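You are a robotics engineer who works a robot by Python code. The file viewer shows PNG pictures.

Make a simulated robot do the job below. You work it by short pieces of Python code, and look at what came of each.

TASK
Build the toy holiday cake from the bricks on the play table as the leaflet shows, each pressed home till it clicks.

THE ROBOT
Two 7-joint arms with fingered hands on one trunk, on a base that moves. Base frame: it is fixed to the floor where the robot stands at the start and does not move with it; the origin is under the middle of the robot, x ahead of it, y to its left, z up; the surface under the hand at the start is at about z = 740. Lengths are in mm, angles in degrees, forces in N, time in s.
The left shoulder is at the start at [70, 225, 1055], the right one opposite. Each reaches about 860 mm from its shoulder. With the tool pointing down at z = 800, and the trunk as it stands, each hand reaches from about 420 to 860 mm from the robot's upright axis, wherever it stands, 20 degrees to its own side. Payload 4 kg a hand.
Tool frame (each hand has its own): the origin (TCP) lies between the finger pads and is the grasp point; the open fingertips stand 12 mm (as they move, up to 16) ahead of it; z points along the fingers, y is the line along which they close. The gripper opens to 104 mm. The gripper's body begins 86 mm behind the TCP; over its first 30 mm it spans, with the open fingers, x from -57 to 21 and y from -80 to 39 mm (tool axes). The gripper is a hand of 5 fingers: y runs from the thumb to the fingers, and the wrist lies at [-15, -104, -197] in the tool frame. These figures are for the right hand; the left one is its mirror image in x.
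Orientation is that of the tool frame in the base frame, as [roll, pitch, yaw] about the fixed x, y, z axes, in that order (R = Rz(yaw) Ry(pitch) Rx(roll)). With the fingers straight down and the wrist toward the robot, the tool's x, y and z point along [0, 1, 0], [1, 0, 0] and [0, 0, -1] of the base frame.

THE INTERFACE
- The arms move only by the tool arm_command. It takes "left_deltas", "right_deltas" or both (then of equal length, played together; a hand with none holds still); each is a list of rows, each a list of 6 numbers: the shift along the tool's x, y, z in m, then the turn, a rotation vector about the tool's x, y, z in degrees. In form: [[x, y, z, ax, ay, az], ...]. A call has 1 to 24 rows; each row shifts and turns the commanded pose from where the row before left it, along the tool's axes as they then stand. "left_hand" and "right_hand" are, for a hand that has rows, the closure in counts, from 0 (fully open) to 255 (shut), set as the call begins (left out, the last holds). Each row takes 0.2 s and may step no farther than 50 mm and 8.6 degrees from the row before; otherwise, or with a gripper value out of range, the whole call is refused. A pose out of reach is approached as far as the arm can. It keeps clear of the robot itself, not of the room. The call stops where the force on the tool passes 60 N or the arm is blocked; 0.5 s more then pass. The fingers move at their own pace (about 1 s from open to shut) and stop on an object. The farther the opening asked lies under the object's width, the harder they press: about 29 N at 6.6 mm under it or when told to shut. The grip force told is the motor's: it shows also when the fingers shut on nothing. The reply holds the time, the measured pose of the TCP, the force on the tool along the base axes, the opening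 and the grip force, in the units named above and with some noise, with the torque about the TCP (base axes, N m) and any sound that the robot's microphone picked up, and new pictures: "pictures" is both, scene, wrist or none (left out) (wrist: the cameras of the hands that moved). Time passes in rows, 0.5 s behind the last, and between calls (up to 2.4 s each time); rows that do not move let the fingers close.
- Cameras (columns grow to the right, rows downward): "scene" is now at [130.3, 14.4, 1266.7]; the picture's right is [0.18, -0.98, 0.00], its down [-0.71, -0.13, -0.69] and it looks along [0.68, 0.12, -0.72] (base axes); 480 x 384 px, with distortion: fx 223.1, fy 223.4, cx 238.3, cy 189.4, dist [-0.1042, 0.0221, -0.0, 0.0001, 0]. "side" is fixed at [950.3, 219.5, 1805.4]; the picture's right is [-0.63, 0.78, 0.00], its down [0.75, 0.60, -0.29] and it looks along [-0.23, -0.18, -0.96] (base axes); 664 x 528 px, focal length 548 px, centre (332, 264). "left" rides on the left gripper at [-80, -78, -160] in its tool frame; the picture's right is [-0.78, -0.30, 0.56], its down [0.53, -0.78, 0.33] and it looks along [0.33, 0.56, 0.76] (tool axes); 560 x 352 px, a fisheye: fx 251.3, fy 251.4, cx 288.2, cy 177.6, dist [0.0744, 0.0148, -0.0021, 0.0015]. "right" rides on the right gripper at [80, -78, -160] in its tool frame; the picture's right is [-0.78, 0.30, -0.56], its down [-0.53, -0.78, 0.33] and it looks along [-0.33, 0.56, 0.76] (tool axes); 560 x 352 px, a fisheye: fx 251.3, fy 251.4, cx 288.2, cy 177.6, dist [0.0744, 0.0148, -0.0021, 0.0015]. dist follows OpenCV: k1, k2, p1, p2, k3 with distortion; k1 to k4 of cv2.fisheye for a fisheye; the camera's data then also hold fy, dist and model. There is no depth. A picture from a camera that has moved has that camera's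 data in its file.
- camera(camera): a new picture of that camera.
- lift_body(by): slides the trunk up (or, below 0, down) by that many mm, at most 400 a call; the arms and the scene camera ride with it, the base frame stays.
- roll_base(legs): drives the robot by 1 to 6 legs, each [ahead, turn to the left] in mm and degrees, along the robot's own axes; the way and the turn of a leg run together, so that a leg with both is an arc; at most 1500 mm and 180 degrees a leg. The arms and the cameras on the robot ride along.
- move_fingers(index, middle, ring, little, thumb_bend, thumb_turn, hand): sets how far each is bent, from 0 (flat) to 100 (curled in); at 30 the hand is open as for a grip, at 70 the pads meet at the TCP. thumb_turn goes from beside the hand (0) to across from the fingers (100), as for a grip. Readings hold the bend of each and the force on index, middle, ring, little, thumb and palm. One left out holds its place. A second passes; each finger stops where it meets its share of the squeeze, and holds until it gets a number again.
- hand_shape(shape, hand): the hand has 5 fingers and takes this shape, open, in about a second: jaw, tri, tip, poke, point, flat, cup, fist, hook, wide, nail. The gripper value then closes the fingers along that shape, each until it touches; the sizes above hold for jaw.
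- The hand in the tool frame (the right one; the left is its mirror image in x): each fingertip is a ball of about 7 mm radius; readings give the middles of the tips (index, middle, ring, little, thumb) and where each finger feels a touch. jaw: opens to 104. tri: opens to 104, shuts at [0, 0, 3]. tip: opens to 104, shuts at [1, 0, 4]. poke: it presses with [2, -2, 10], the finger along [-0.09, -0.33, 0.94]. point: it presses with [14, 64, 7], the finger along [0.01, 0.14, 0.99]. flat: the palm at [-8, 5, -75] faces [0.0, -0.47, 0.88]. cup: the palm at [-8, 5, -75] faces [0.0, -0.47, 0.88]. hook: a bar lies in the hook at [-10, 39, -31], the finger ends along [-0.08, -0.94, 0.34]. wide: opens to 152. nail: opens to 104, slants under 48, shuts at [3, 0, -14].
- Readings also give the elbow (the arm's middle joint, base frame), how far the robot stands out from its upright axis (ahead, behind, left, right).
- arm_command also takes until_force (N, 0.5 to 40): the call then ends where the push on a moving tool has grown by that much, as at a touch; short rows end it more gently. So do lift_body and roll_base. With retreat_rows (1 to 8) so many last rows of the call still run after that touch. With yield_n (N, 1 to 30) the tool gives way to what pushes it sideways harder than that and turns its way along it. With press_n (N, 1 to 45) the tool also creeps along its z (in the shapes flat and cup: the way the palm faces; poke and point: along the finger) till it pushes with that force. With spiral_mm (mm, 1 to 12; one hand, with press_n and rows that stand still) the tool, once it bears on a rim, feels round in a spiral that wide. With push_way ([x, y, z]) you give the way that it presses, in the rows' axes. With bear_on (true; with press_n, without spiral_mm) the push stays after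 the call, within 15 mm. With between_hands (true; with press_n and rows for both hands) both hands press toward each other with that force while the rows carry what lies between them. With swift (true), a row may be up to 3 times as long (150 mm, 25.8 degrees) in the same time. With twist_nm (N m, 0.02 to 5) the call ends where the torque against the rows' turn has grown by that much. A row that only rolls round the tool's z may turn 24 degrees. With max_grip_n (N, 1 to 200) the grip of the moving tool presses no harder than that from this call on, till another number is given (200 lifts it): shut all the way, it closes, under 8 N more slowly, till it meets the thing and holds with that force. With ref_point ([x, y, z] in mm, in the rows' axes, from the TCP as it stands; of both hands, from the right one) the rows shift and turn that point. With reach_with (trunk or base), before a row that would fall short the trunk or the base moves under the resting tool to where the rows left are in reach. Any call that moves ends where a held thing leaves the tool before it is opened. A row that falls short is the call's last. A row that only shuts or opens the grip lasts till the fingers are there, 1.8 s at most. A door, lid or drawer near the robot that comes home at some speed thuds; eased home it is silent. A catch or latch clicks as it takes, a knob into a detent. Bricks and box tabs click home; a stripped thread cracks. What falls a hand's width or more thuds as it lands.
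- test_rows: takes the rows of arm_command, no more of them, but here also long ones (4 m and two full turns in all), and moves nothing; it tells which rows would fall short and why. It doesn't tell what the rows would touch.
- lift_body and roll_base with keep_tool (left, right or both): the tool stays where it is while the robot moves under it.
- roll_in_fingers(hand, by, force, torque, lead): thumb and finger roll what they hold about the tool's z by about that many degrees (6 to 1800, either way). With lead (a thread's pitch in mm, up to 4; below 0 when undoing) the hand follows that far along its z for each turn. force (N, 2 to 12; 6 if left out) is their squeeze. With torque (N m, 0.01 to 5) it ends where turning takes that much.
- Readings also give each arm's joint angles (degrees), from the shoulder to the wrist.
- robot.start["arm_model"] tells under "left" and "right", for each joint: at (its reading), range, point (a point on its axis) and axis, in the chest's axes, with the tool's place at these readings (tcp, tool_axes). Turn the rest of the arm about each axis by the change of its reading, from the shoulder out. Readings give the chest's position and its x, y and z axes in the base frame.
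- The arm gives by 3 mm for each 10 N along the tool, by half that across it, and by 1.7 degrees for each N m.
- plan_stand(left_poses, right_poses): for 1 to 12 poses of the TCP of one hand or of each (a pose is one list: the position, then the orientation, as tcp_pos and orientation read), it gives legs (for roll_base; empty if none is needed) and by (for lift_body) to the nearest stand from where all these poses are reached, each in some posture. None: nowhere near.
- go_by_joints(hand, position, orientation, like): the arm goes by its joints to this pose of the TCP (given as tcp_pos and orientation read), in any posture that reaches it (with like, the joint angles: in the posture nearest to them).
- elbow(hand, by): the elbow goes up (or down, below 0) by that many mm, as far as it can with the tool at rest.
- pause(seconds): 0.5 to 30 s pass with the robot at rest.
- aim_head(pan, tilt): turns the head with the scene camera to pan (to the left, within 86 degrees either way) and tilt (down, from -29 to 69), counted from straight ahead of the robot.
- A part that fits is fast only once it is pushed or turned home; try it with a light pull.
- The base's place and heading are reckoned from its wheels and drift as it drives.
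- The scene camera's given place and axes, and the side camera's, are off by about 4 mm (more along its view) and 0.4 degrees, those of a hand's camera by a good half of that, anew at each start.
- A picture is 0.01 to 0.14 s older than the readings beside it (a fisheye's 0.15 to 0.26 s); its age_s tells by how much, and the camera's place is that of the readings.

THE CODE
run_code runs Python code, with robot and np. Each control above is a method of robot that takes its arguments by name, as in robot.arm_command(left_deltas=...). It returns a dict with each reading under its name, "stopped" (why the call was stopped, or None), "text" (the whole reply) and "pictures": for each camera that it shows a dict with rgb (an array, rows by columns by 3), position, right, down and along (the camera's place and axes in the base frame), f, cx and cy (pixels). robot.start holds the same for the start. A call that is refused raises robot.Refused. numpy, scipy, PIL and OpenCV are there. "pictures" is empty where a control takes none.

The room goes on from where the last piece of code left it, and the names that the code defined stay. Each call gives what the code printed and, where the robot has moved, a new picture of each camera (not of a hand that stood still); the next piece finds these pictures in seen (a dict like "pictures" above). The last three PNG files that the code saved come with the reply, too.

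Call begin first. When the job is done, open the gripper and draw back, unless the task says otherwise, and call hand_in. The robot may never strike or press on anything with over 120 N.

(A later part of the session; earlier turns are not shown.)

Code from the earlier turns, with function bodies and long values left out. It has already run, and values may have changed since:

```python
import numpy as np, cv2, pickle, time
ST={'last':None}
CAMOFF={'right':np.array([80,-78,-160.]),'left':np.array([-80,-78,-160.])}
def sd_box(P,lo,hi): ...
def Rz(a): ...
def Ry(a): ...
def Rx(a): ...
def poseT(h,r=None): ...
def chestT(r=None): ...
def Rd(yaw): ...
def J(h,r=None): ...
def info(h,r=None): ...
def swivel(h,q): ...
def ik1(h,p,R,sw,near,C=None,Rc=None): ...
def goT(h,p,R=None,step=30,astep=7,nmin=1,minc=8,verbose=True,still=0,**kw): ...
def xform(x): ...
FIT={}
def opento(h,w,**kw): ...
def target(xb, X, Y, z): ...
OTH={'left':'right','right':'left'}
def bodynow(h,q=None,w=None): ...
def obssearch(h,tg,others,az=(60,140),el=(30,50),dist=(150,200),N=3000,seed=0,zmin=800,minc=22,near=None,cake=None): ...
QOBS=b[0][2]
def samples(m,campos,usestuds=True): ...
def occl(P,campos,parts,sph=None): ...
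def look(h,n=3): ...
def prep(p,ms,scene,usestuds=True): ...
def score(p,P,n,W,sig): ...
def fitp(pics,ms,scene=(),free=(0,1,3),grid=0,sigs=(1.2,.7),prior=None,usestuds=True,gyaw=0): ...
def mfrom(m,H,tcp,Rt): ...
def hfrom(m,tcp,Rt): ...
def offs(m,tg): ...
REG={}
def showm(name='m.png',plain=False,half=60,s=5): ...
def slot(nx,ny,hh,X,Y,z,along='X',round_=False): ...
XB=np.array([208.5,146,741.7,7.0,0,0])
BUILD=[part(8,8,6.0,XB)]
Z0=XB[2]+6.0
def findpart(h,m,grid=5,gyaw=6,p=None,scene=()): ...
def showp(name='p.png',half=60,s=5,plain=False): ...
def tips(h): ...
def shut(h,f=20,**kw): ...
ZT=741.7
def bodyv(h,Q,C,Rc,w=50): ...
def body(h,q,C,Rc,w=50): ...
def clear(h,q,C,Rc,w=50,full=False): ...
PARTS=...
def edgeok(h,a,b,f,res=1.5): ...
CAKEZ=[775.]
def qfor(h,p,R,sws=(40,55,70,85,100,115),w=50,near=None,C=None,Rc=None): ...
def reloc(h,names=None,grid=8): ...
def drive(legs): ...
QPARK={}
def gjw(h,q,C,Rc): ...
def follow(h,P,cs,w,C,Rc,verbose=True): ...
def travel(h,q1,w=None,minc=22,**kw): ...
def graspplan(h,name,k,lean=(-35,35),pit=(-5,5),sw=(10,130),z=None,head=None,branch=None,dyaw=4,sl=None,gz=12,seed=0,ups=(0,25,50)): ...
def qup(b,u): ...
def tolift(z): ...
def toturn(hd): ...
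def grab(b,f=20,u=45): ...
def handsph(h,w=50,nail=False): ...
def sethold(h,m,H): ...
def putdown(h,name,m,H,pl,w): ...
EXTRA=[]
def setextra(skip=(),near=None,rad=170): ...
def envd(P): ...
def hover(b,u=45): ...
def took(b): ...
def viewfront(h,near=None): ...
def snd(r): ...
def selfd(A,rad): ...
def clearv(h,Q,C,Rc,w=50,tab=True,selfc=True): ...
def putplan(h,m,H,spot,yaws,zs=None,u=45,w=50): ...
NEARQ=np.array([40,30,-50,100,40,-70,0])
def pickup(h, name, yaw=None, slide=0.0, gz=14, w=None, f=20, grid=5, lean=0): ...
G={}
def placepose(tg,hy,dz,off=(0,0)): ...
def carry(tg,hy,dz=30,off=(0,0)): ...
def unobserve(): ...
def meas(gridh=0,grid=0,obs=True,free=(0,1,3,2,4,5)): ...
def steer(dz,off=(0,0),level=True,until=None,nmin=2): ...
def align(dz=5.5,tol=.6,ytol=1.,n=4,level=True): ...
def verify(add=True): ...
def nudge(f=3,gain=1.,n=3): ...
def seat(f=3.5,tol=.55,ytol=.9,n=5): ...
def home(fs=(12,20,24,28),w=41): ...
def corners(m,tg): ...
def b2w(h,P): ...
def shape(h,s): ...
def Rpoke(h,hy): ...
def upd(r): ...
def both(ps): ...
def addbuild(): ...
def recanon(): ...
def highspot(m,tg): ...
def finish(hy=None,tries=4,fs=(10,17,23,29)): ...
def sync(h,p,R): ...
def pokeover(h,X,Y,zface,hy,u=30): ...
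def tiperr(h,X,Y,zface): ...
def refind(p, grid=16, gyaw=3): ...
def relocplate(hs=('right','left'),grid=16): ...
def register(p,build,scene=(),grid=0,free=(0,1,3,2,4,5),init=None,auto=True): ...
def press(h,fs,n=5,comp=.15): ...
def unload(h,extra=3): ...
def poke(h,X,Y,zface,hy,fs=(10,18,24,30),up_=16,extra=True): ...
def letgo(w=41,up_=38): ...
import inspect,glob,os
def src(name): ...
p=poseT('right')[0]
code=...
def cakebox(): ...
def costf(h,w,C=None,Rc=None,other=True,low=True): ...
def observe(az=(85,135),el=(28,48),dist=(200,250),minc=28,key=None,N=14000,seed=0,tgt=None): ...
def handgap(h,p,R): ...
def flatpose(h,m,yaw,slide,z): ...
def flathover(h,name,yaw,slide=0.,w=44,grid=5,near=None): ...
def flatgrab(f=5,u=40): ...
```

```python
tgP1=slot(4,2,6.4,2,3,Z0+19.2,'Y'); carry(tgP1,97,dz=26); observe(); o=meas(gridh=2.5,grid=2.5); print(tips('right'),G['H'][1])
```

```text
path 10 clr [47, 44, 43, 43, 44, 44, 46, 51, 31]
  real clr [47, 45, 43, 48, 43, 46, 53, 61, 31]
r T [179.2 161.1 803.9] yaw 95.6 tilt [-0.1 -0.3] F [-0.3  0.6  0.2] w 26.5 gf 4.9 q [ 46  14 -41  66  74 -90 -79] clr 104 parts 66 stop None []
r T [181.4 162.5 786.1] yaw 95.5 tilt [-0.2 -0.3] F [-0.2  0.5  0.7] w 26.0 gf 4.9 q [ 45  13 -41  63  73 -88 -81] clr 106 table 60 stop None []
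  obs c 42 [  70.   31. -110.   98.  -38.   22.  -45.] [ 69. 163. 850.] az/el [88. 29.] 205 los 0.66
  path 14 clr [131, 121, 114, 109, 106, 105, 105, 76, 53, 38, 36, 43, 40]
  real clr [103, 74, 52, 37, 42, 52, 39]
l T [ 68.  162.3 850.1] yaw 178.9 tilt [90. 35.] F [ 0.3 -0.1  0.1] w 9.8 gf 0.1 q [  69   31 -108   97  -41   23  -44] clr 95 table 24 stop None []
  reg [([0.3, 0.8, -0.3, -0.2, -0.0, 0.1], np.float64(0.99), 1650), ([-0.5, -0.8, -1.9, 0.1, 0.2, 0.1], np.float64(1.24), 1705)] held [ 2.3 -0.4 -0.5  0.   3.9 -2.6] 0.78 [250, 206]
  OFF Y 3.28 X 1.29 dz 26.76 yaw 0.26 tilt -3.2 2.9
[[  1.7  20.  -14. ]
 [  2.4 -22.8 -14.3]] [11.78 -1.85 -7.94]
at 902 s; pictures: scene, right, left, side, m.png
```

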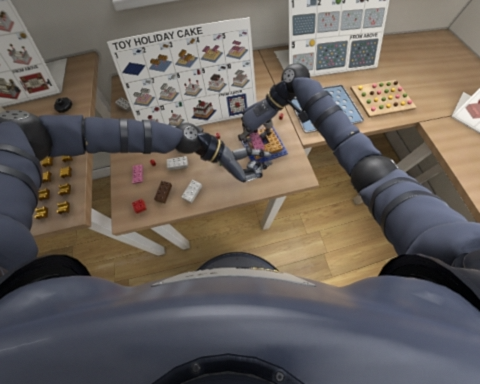

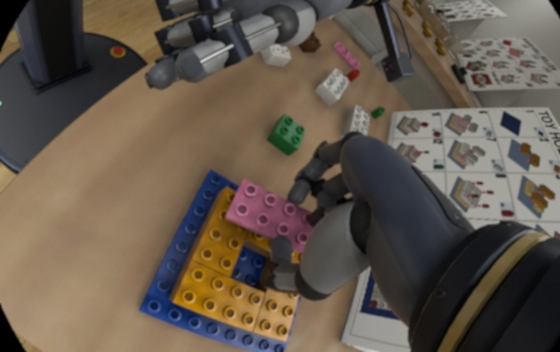

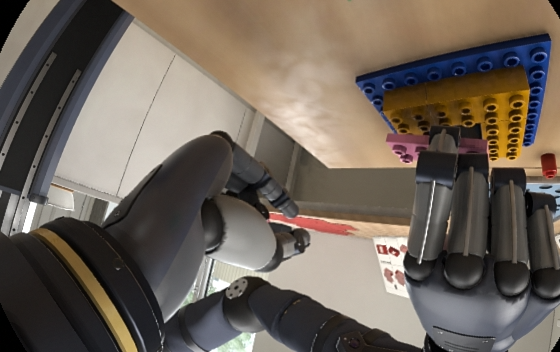

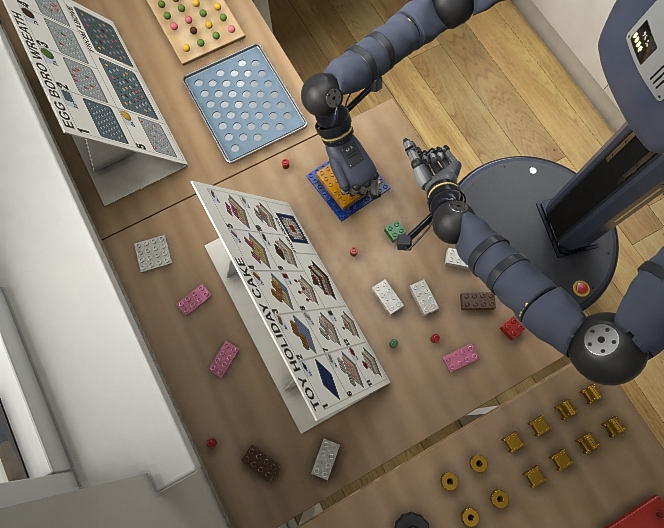

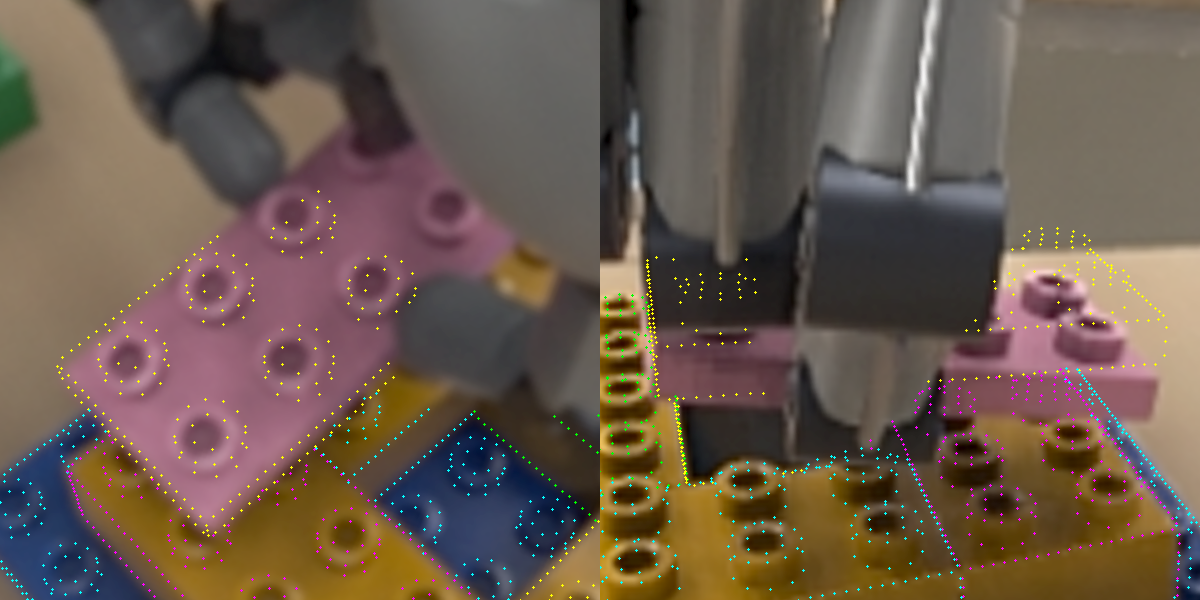

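```python
code='''
def refit(ds=(-6,-3,0,3,6,9,12),free=(0,1,3,2,4,5)):
    ps=G['ps']; m=G['mm']; ray=m['x'][:3]-ps[0]['position'] if 'position' in ps[0] else None
    h=G['h']; ray=m['x'][:3]-(ps[0]['tcp']+ps[0]['Rt']@CAMOFF[h]); ray/=np.linalg.norm(ray); res=[]
    if m['round']: free=[f for f in free if f!=3]
    for d in ds:
        m0=dict(m,x=np.r_[m['x'][:3]+ray*d,m['x'][3],0,0]); m1=fitp(ps,m0,BUILD,free=free,sigs=(2.,1.2,.7),prior={4:6,5:6}); res.append((FIT['s'],d,m1))
    print('  ',[(r[1],float(r[0])) for r in res]); s,d,m1=max(res,key=lambda r:r[0])
    G.update(mm=m1,H=hfrom(m1,ps[0]['tcp'],ps[0]['Rt']),s=s); ST['m']=m1; showm(); o=offs(m1,G['tg']); G['o']=o
    print('  OFF Y %.2f X %.2f dz %.2f yaw %.2f tilt %.1f %.1f'%(o[0],-o[1],o[2],o[3],o[4],o[5]),'H',np.round(G['H'][1],1)); return o
'''
open('lib32.py','w').write(code); exec(code)
observe(az=(120,185),el=(20,45),N=30000); meas(grid=2.5); refit()
```

```text
obs c 44 [  6.  24. -38. 110. -31. -27.  29.] [221. 285. 847.] az/el [131.  25.] 246 los 0.99
  path 13 clr [39, 49, 45, 43, 40, 38, 38, 37, 38, 39, 42, 36]
  real clr [55, 47, 43, 42, 39, 40, 37, 36, 37, 40, 42, 35]
l T [220.9 285.9 846.9] yaw -59.8 tilt [-44.   23.7] F [0.6 0.4 0. ] w 9.8 gf 0.0 q [  7  26 -40 110 -32 -28  32] clr 55 ltable 9 stop None []
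  reg [([0.2, 0.8, -0.1, -0.2, -0.0, 0.0], np.float64(0.99), 1666), ([1.3, 0.8, 0.1, 0.2, 0.1, -0.2], np.float64(1.16), 1745)] held [-0.9  0.2 -0.5  2.2  2.1 -2.6] 0.78 [257, 299]
  OFF Y 2.77 X -0.17 dz 25.68 yaw 2.40 tilt -5.0 5.6
   [(-6, 0.76), (-3, 0.72), (0, 0.82), (3, 0.81), (6, 0.8), (9, 0.8), (12, 0.76)]
  OFF Y 2.98 X 0.19 dz 26.12 yaw 0.66 tilt -4.1 7.8 H [12.2 -1.7 -7.9]
at 914 s; pictures: scene, left, side, m.png
```

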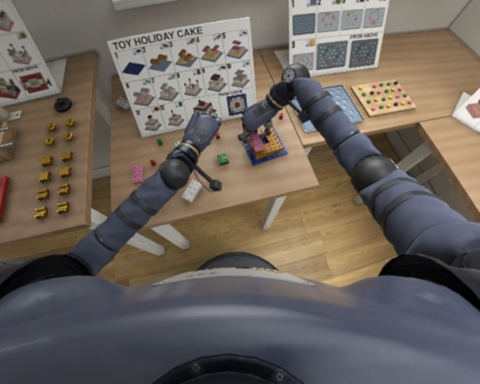

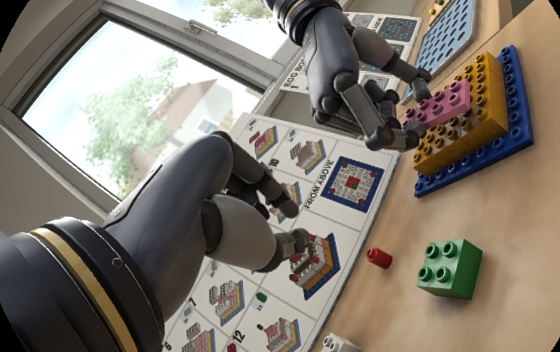

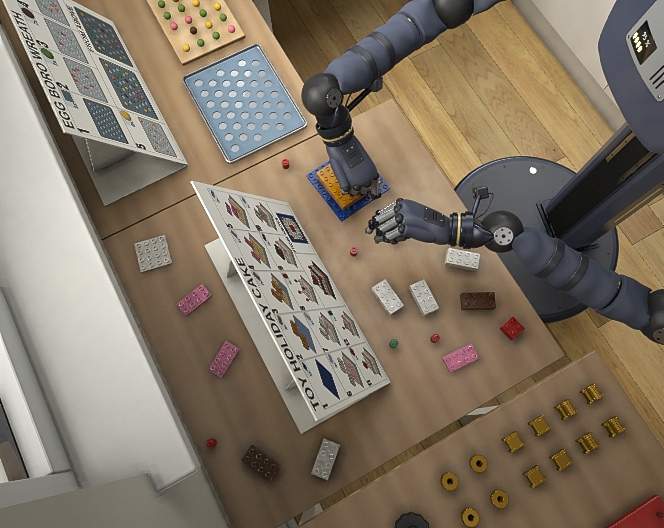

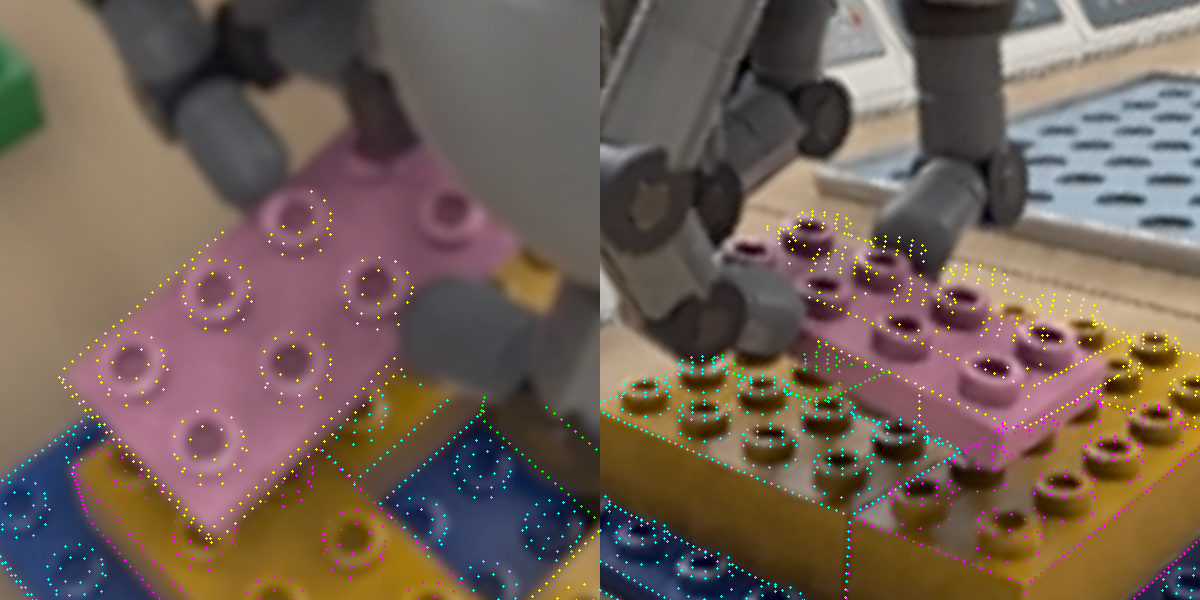

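```python
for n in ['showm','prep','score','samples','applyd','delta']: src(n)
print(CAMOFF)
m=G['mm']; ps=G['ps']; ray=m['x'][:3]-(ps[0]['tcp']+ps[0]['Rt']@CAMOFF['right']); ray/=np.linalg.norm(ray); print(ray)
ST['m']=dict(m,x=np.r_[m['x'][:3]+ray*7,m['x'][3],0,0]); showm()
```

```text
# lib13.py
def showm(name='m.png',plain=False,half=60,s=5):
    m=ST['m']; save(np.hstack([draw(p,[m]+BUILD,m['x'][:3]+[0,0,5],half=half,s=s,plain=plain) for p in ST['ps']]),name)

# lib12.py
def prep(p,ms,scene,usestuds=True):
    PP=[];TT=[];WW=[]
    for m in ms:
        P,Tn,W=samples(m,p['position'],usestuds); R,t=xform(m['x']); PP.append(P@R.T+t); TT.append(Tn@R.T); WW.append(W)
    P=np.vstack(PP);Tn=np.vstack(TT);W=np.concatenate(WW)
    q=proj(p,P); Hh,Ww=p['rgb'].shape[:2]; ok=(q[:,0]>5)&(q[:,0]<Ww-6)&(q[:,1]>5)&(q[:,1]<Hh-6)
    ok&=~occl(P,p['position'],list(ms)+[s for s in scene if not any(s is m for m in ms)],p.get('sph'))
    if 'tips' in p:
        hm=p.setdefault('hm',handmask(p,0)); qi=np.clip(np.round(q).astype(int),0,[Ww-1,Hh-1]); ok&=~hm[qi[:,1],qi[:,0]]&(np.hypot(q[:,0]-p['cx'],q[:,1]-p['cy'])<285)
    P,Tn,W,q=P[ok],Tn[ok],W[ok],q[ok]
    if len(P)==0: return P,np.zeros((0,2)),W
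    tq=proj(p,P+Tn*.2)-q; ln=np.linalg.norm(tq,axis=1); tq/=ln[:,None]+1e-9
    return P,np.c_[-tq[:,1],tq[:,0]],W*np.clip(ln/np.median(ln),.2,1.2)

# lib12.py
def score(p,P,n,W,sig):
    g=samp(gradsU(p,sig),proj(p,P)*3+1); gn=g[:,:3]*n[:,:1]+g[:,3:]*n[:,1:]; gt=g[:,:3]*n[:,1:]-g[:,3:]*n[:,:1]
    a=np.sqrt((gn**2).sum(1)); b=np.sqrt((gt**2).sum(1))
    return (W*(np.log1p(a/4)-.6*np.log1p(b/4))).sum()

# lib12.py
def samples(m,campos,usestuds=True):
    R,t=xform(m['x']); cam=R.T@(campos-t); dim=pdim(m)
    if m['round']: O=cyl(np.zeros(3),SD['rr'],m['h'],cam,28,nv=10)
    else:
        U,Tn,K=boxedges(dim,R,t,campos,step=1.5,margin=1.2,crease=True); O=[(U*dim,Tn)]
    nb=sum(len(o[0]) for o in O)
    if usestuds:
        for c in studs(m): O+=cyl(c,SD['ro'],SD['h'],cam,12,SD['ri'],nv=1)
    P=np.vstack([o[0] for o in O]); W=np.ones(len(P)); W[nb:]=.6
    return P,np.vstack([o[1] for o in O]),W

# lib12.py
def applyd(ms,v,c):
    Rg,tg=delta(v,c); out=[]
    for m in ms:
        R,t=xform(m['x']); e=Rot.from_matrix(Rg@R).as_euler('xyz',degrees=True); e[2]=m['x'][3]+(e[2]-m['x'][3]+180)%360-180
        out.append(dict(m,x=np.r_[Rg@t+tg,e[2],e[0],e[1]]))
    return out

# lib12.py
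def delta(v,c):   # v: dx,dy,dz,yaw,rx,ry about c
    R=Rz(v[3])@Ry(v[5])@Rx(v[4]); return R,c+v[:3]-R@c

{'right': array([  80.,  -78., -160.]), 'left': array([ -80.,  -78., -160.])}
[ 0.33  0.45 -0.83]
at 914 s; pictures: m.png
```

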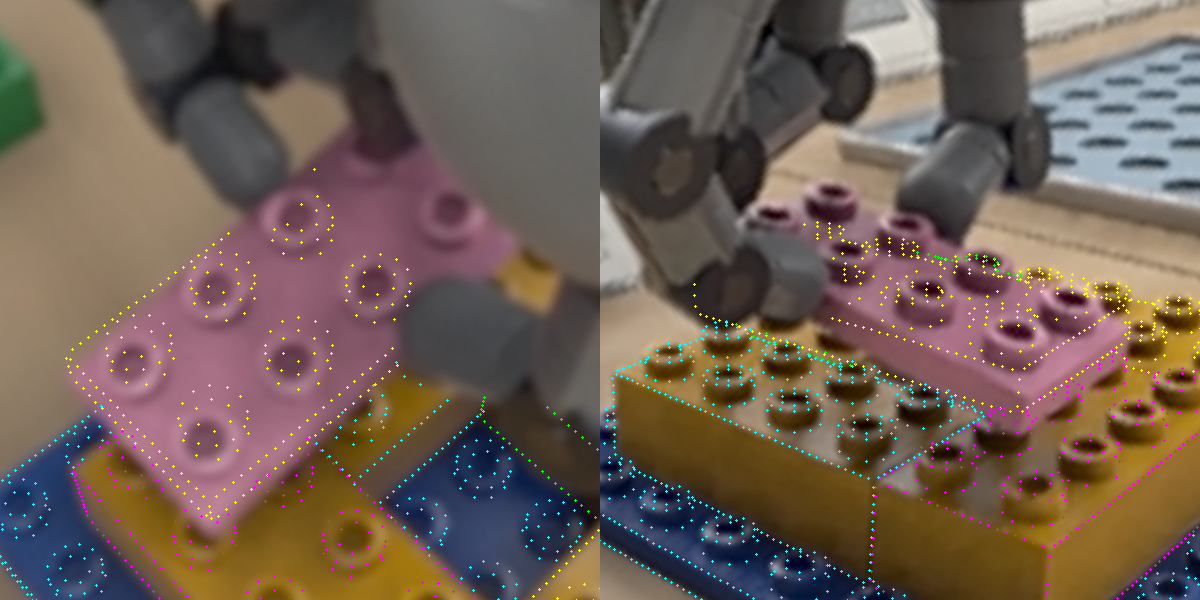

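```python
code='''
def refit(ds=np.arange(-6,10.1,2),tl=np.arange(-18,18.1,4.5),tr=(-8,-4,0,4,8),top=8,free=(0,1,3,2,4,5)):
    ps=G['ps']; m=G['mm']; h=G['h']; c=m['x'][:3]+[0,0,m['h']+2]; ray=c-ps[0]['position']; ray/=np.linalg.norm(ray); cand=[]
    if m['round']: free=[f for f in free if f!=3]
    R0,t0=xform(m['x']); cl=np.array([0,0,m['h']+2.]); c=R0@cl+t0
    m00=dict(m,x=np.r_[c-cl,m['x'][3],0,0]); Rb,tb=xform(m00['x']); D=[prep(p,[m00],BUILD) for p in ps]; D=[((P-tb)@Rb-cl,n,W) for P,n,W in D]; tw=sum(d[2].sum() for d in D)
    e1=np.cross(ray,[0,0,1]); e1/=np.linalg.norm(e1); e2=np.cross(ray,e1)
    for d in ds:
        for a in tl:
            for b in tr:
                R=Rz(m['x'][3])@Ry(a)@Rx(b)
                for u,v in ((0,0),(1.2,0),(-1.2,0),(0,1.2),(0,-1.2)):
                    t=c+ray*d+e1*u+e2*v
                    cand.append((sum(score(p,P@R.T+t,n,W,1.2) for p,(P,n,W) in zip(ps,D) if len(P))/tw,d,a,b,t-R@cl))
    cand.sort(key=lambda k:-k[0]); res=[]
    for s,d,a,b,t in cand[:top]:
        m1=fitp(ps,dict(m,x=np.r_[t,m['x'][3],b,a]),BUILD,free=free,prior={4:6,5:6}); res.append((FIT['s'],(float(d),float(a),b),m1))
    print('  ',[(r[1],float(r[0])) for r in res]); s,d,m1=max(res,key=lambda r:r[0])
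    G.update(mm=m1,H=hfrom(m1,ps[0]['tcp'],ps[0]['Rt']),s=s); ST['m']=m1; showm(); o=offs(m1,G['tg']); G['o']=o
    print('  OFF Y %.2f X %.2f dz %.2f yaw %.2f tilt %.1f %.1f'%(o[0],-o[1],o[2],o[3],o[4],o[5]),'H',np.round(G['H'][1],1)); return o
'''
open('lib32.py','w').write(code); exec(code)
import time; t=time.time(); refit(); print(time.time()-t); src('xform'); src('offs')
```

```text
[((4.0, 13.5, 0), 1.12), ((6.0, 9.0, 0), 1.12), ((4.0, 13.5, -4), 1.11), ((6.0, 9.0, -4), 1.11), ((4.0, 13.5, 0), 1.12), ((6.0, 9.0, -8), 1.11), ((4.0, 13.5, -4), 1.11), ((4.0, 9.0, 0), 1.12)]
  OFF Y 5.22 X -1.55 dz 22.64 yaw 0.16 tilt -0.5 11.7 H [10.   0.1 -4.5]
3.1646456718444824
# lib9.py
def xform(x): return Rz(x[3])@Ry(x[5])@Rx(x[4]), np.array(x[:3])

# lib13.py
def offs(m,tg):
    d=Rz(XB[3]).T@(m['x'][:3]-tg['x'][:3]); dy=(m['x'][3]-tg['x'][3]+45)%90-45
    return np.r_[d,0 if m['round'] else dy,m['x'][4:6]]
at 914 s; pictures: m.png
```

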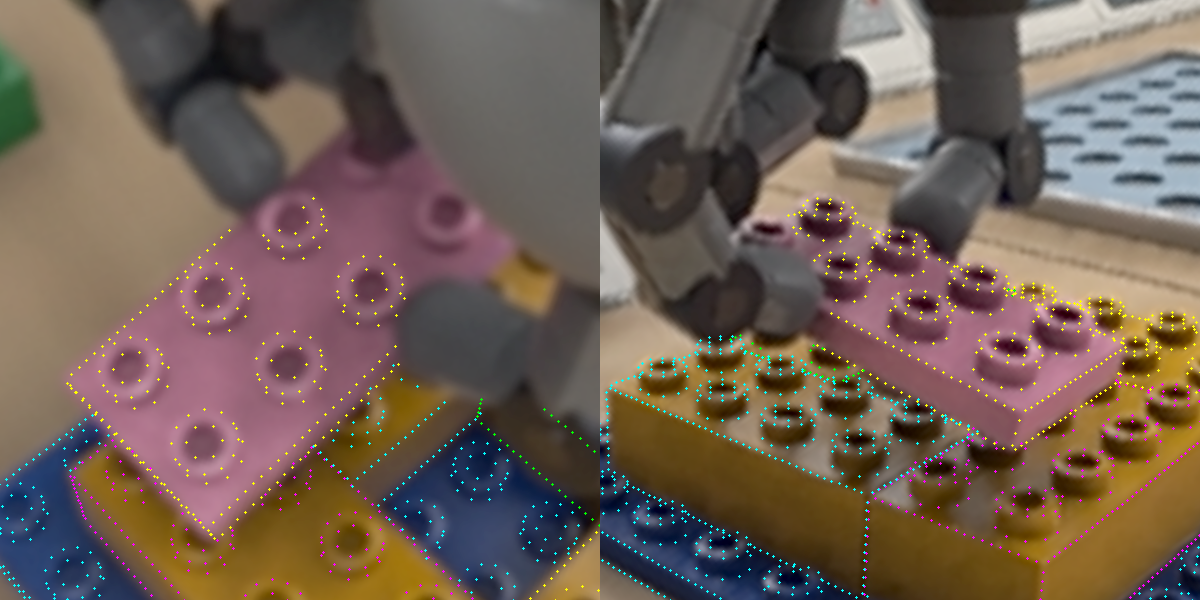

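```python
def meas2(thr=1.0,**kw):
    o=meas(**kw)
    if G['s']<thr: o=refit()
    return o
steer(13,level=False); meas2(); steer(11.5,level=False); meas2(); print(tips('right'))
```

```text
reg [([0.1, -0.5, -1.9, -0.1, 0.1, 0.1], np.float64(0.96), 1583), ([1.2, 0.6, -0.0, 0.2, 0.1, -0.3], np.float64(1.2), 1531)] held [-0.1 -0.5 -2.3  0.6 -0.8 -0.1] 1.23 [264, 286]
  OFF Y -0.66 X -0.63 dz 12.67 yaw 0.82 tilt 0.5 11.8
  reg [([0.7, 0.1, -1.9, -0.1, 0.1, 0.1], np.float64(0.97), 1577), ([1.2, 0.7, 0.0, 0.0, 0.2, -0.4], np.float64(1.21), 1540)] held [-0.3  0.2  0.3  0.1 -0.3 -0. ] 1.26 [263, 290]
  OFF Y 0.52 X 1.09 dz 11.60 yaw 0.14 tilt 0.6 11.9
[[  1.6  20.8 -13.6]
 [  0.8 -22.2 -15.1]]
at 917 s; pictures: scene, right, side, m.png
```

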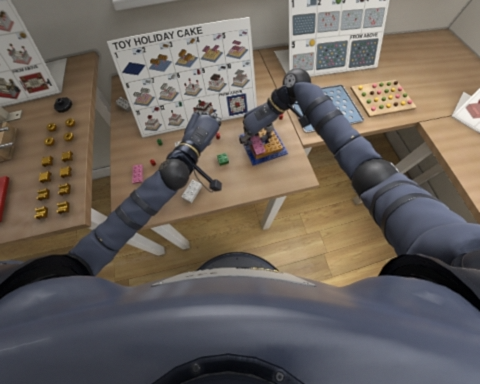

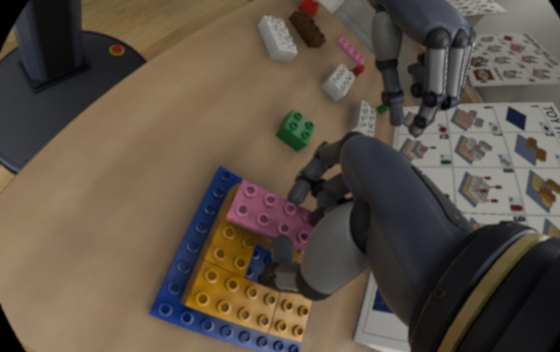

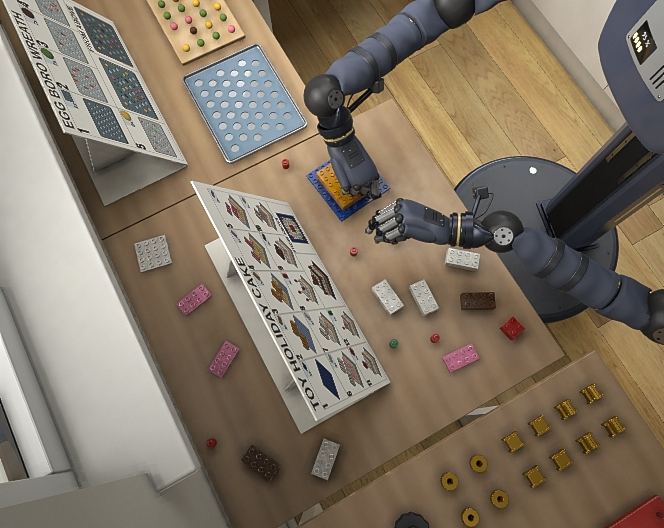

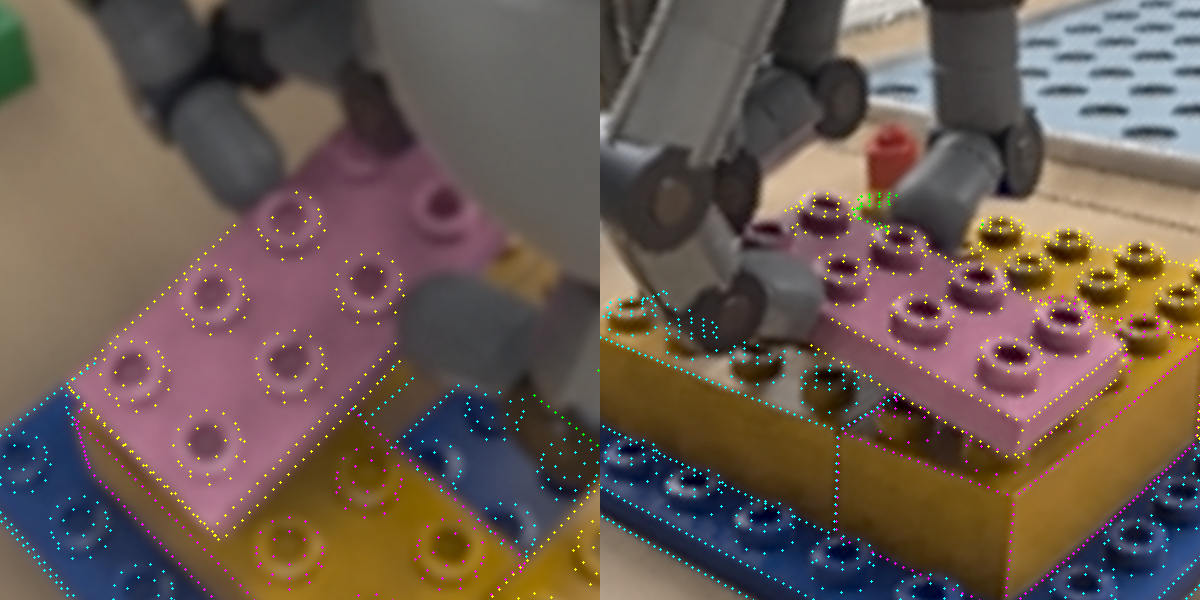

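```python
r=steer(4,off=(.3,.1),level=False,until=2); meas(); refit(ds=(-2,0,2),tl=np.arange(-3,13.1,2),tr=(-3,0,3),top=3); print(tips('right'))
```

```text
reg [([-2.8, -2.4, -1.1, -1.2, 0.2, 0.1], np.float64(0.97), 1555), ([-1.3, -0.8, -0.0, -0.8, 0.2, -0.4], np.float64(1.2), 1518)] held [ 0.2 -0.1  0.3 -1.2  0.6  2.6] 0.8 [233, 259]
  OFF Y 1.02 X -1.75 dz 2.71 yaw -0.79 tilt -0.3 9.4
   [((-2.0, 1.0, 0), 1.2), ((-2.0, 1.0, -3), 1.19), ((-2.0, 3.0, 0), 1.2)]
  OFF Y 0.08 X -0.53 dz 4.68 yaw 0.36 tilt -0.5 2.2 H [11.4 -1.6 -4.7]
[[  1.6  20.8 -13.6]
 [  1.3 -22.5 -13.9]]
at 919 s; pictures: scene, right, side, m.png
```

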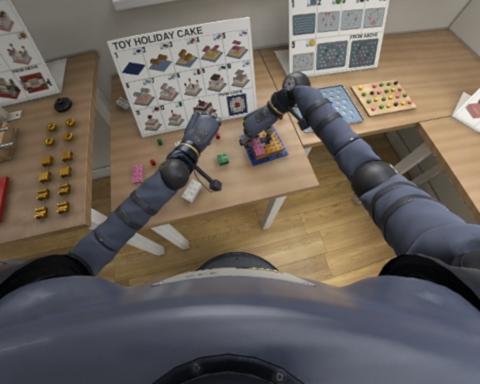

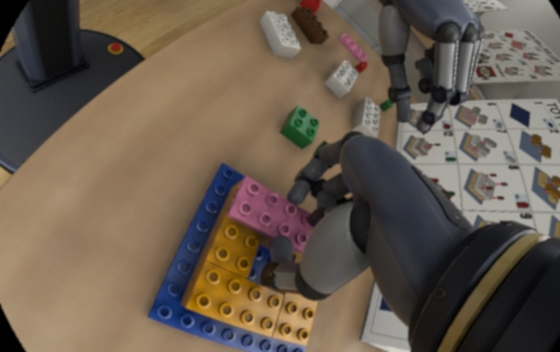

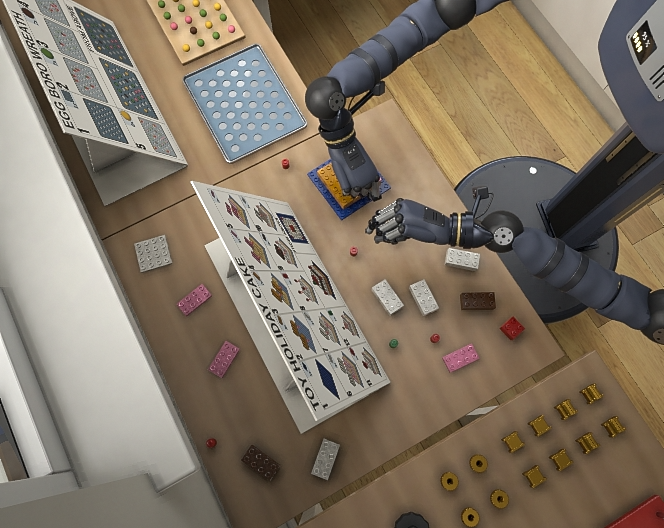

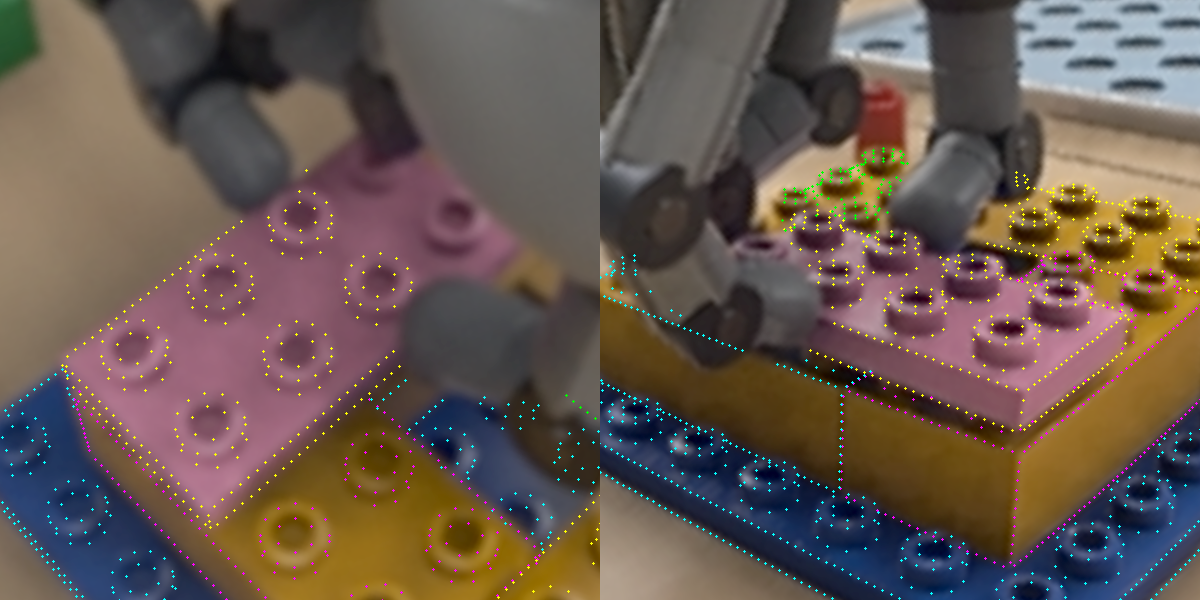

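```python
press('right',[2.5],7); o=meas2(); print(tips('right'))
```

```text
press 2.5 z 764.7 F [-0.4 -0.1  1.8] w 25.6 
  reg [([-2.0, -2.0, -0.3, -0.9, 0.2, 0.2], np.float64(0.98), 1495), ([-1.2, -1.0, -0.0, -0.8, 0.2, -0.3], np.float64(1.22), 1487)] held [ 1.1  0.8  1.1  0.1 -0.   2.5] 1.2 [255, 279]
  OFF Y 0.06 X -0.39 dz 3.69 yaw 0.13 tilt -0.7 -0.2
[[  1.6  20.8 -13.6]
 [  1.2 -21.3 -15.3]]
at 922 s; pictures: scene, side, m.png
```

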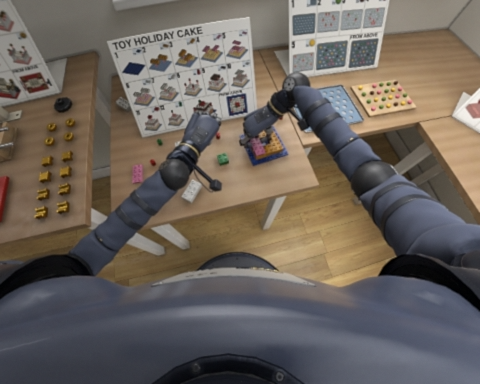

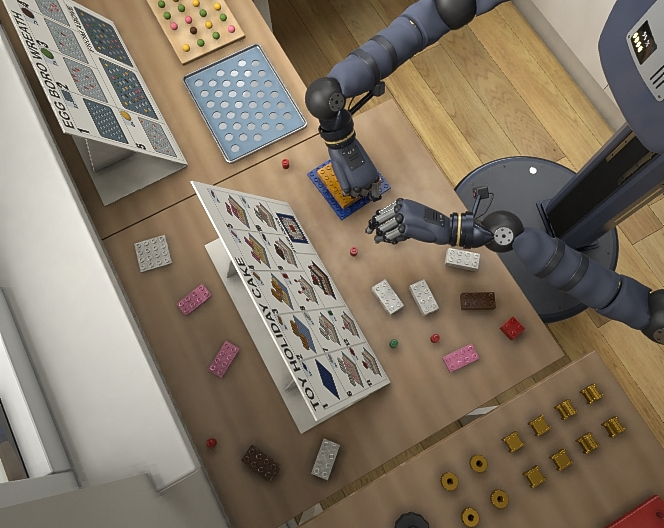

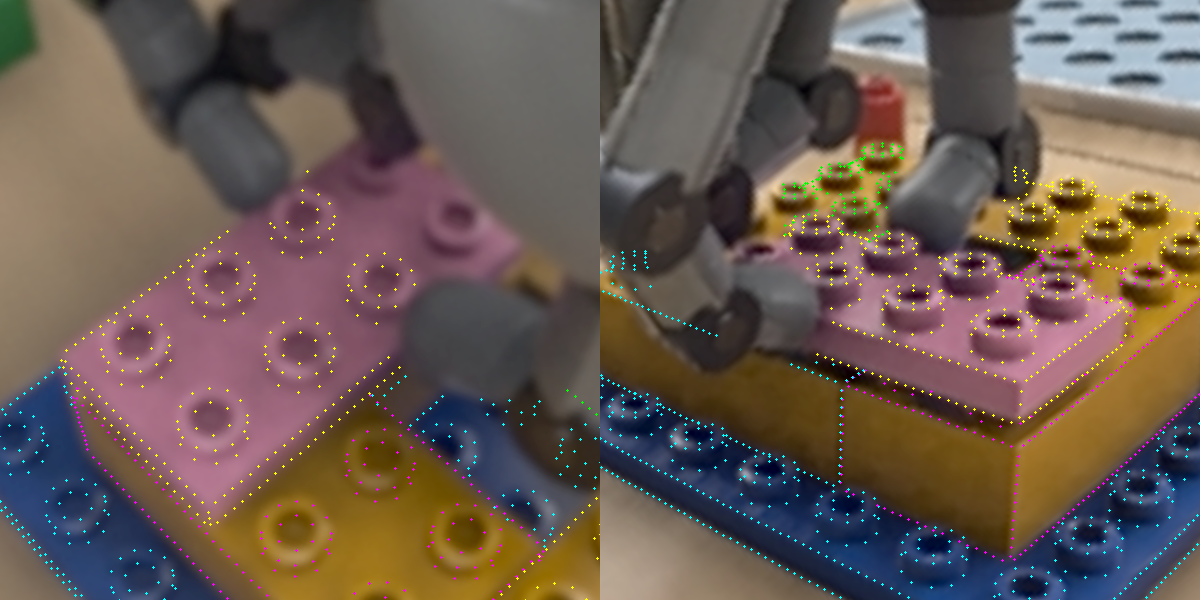

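```python
press('right',[4.5],6); o=meas2(); letgo(39); o=verify(add=False); REG['right']=G['ps'][0]['reg']
for hy in (10,20,45,60): print(hy,[handgap('right',target(XB,2,3,Z0+33+u),Rpoke('right',hy)) for u in (0,35)])
```

```text
press 4.5 z 764.2 F [-0.7 -0.4  4. ] w 26.0 
  reg [([-2.0, -1.2, -0.4, -1.0, 0.3, 0.3], np.float64(0.98), 1491), ([-2.0, -2.5, -0.1, -0.8, 0.2, -0.4], np.float64(1.2), 1501)] held [ 0.   0.6  0.3 -0.4 -0.2  0.5] 1.19 [255, 286]
  OFF Y 0.02 X -0.23 dz 3.52 yaw -0.23 tilt -0.6 -0.6
   open F [0.2 0.1 0.1]
  FINAL Y 0.88 X -1.55 dz -0.78 yaw -0.16 tilt 0.6 -1.5 s 0.9 reg [[-3.4, -0.0, -0.6, -0.7, 0.3, 0.3], [-2.6, -2.1, -0.1, -0.5, 0.3, -0.4]]
10 [(81, 38), (90, 34)]
20 [(97, 41), (87, 36)]
45 [(92, 49), (80, 49)]
60 [(90, 47), (78, 48)]
at 929 s; pictures: scene, right, side, m.png
```

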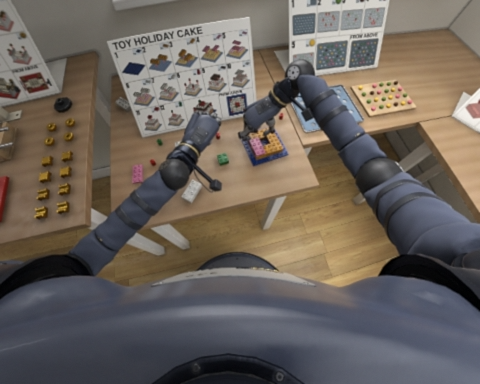

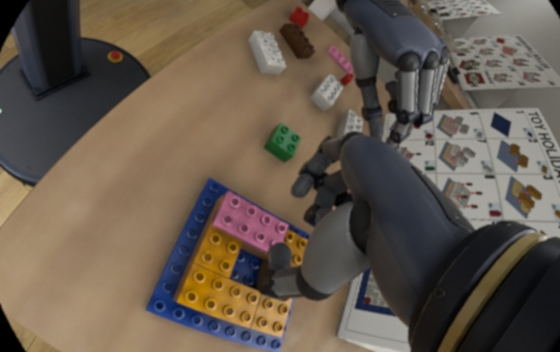

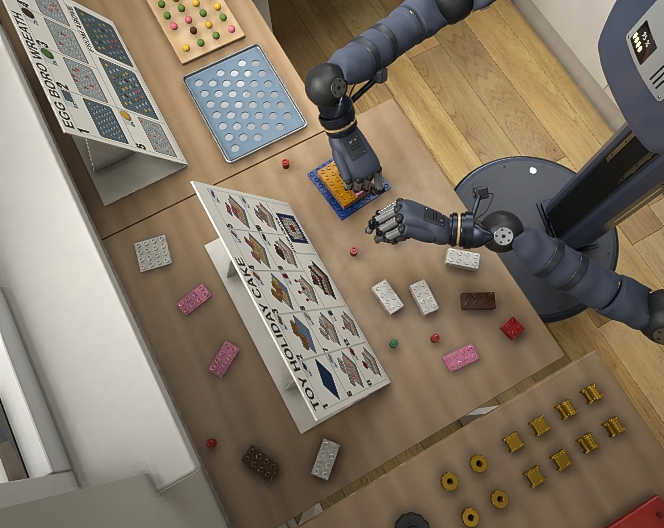

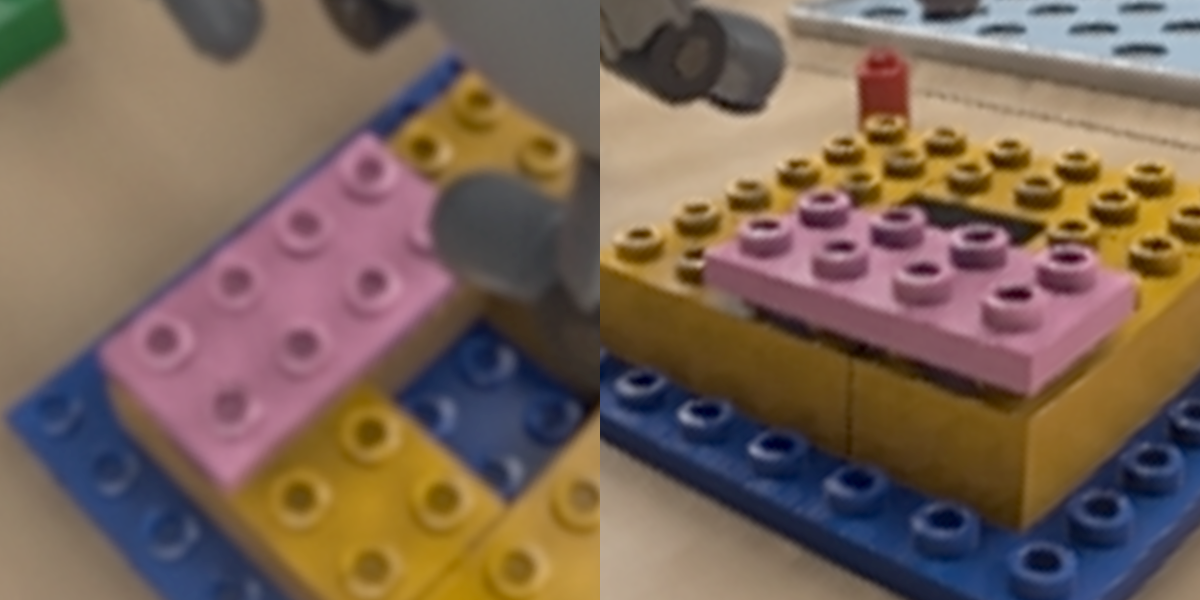

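```python
code='''
def verify(add=False,ps=None):
    tg=G['tg']; ps=ps or [register(look(k),BUILD,[tg],init=REG.get(k)) for k in (G['h'],OTH[G['h']])]; res=[]
    for z in (0,1.7,3.5):
        m=fitp(ps,dict(tg,x=tg['x']+[0,0,z,0,0,0]),BUILD,free=(0,1,2,4,5) if tg['round'] else (0,1,3,2,4,5),prior={4:4,5:4}); res.append((FIT['s'],m))
    s,m=max(res,key=lambda r:r[0]); o=offs(m,tg); ST['ps']=ps; ST['m']=m; G['ps']=ps; G['mm']=m; G['s']=s; showm(plain=True)
    for p,k in zip(ps,(G['h'],OTH[G['h']])): REG[k]=p['reg']
    print('  FINAL Y %.2f X %.2f dz %.2f yaw %.2f tilt %.1f %.1f'%(o[0],-o[1],o[2],o[3],o[4],o[5]),'s',[float(r[0]) for r in res],'reg',[np.round(p['regv'],1).tolist() for p in ps])
    return o
def meas2(thr=1.0,**kw):
    o=meas(**kw)
    if G['s']<thr: o=refit()
    return o
'''
open('lib33.py','w').write(code); exec(code)
o=verify()
if np.hypot(o[0],o[1])<.8: ck=finish(45); print(ck)
```

```text
FINAL Y 0.02 X 0.13 dz 3.33 yaw -0.13 tilt 0.5 0.5 s [0.95, 1.28, 1.28] reg [[-3.4, 0.1, -0.5, -0.7, 0.3, 0.3], [-2.6, -2.1, -0.1, -0.4, 0.2, -0.4]]
  poke at 2.0 3.0 corners [3.5 3.8 2.9 3.2]
   press 4 z 782.5 F [ 0.2 -0.1  2. ] w 0.0 
   press 10 z 782.2 F [-1.2 -0.7  8.2] w 0.0 
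   press 17 z 781.8 F [-3.1 -0.9 15.8] w 0.0 
   press 23 z 781.8 F [-3.2 -1.6 22. ] w 0.0 
   >>> heard: click at 943.6
   press 29 z 780.7 F [-3.2 -1.4 28.1] w 0.0 
   tip at [-0.  -0.5  1.9]
  FINAL Y -0.03 X -0.48 dz 0.23 yaw 0.21 tilt -0.2 -0.3 s [1.19, 1.19, 1.19] reg [[-1.8, -0.9, -0.6, -0.6, 0.2, 0.5], [-1.7, -2.3, -0.1, -0.6, 0.3, -0.4]]
True
at 947 s; pictures: scene, right, side, m.png
```

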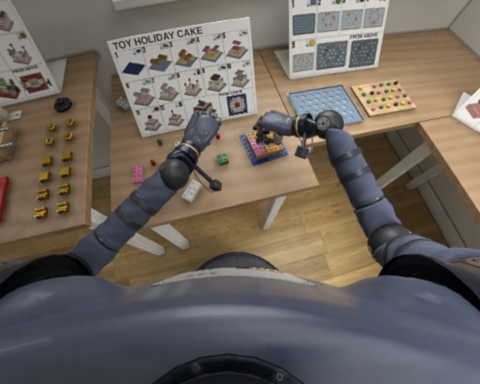

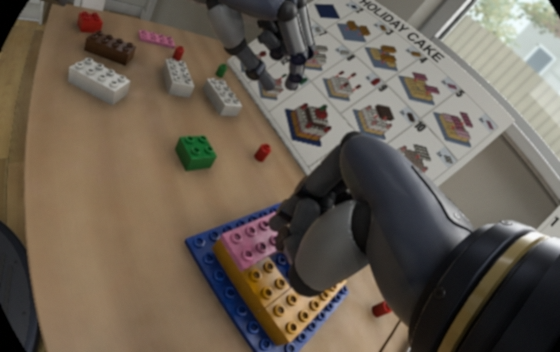

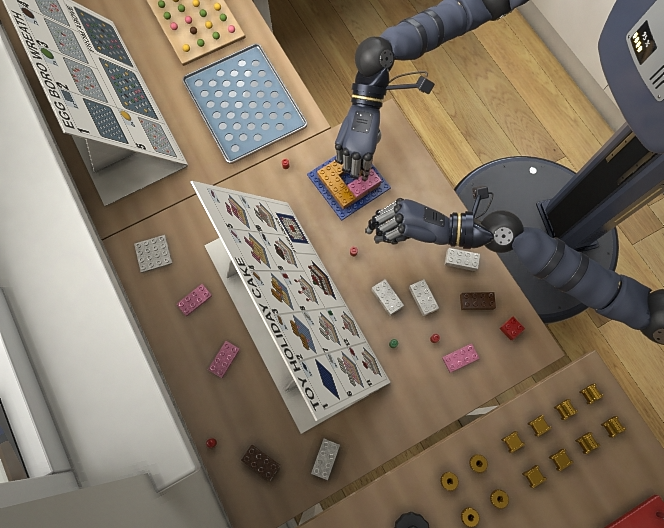

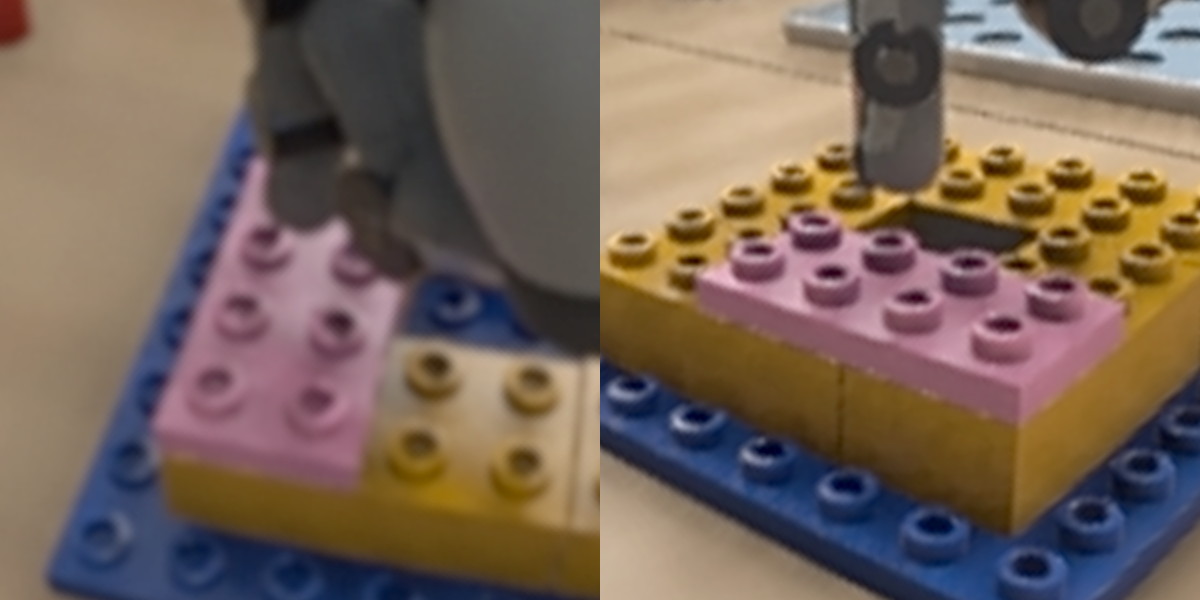

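```python
addbuild()
p=poseT('right')[0]; goT('right',[p[0],p[1],850],verbose=False)
C,Rc=chestT(); print(QPARK); A=body('left',QPARK['left'],C,Rc,20); print(np.round(A[[0,6,16,-1]]))
EXTRA.clear(); travel('left',QPARK['left'],20,minc=10)
flathover('right','pk3',87,slide=10)
```

```text
plate now [183.8 127.2   6.2]
{'left': array([ 13.44, 101.61,  26.69, 115.95, 100.74, -87.76,  30.68]), 'right': array([ 13.3 , 101.62,  26.88, 115.99, 100.75, -87.8 ,  30.76])}
[[-206.  553. 1192.   56.]
 [-127.  865. 1270.   48.]
 [  58.  672. 1429.   38.]
 [ 172.  627. 1229.    8.]]
  path 12 clr [35, 34, 37, 46, 40, 41, 63, 101, 142, 182, 222]
  real clr [34, 37, 46, 48, 41, 64, 99, 226]
l T [ 154.6  632.  1232.1] yaw -14.3 tilt [-0.3  0. ] F [-0.4  0.6 -0.4] w 9.8 gf 0.0 q [ 14 101  26 116 100 -88  31] clr 256 lkit 5 stop None []
Traceback (most recent call last):
  File "code112", line 5, in <module>
    flathover('right','pk3',87,slide=10)
    ~~~~~~~~~^^^^^^^^^^^^^^^^^^^^^^^^^^^
RuntimeError: no ik
at 959 s; pictures: scene, right, left, side
```

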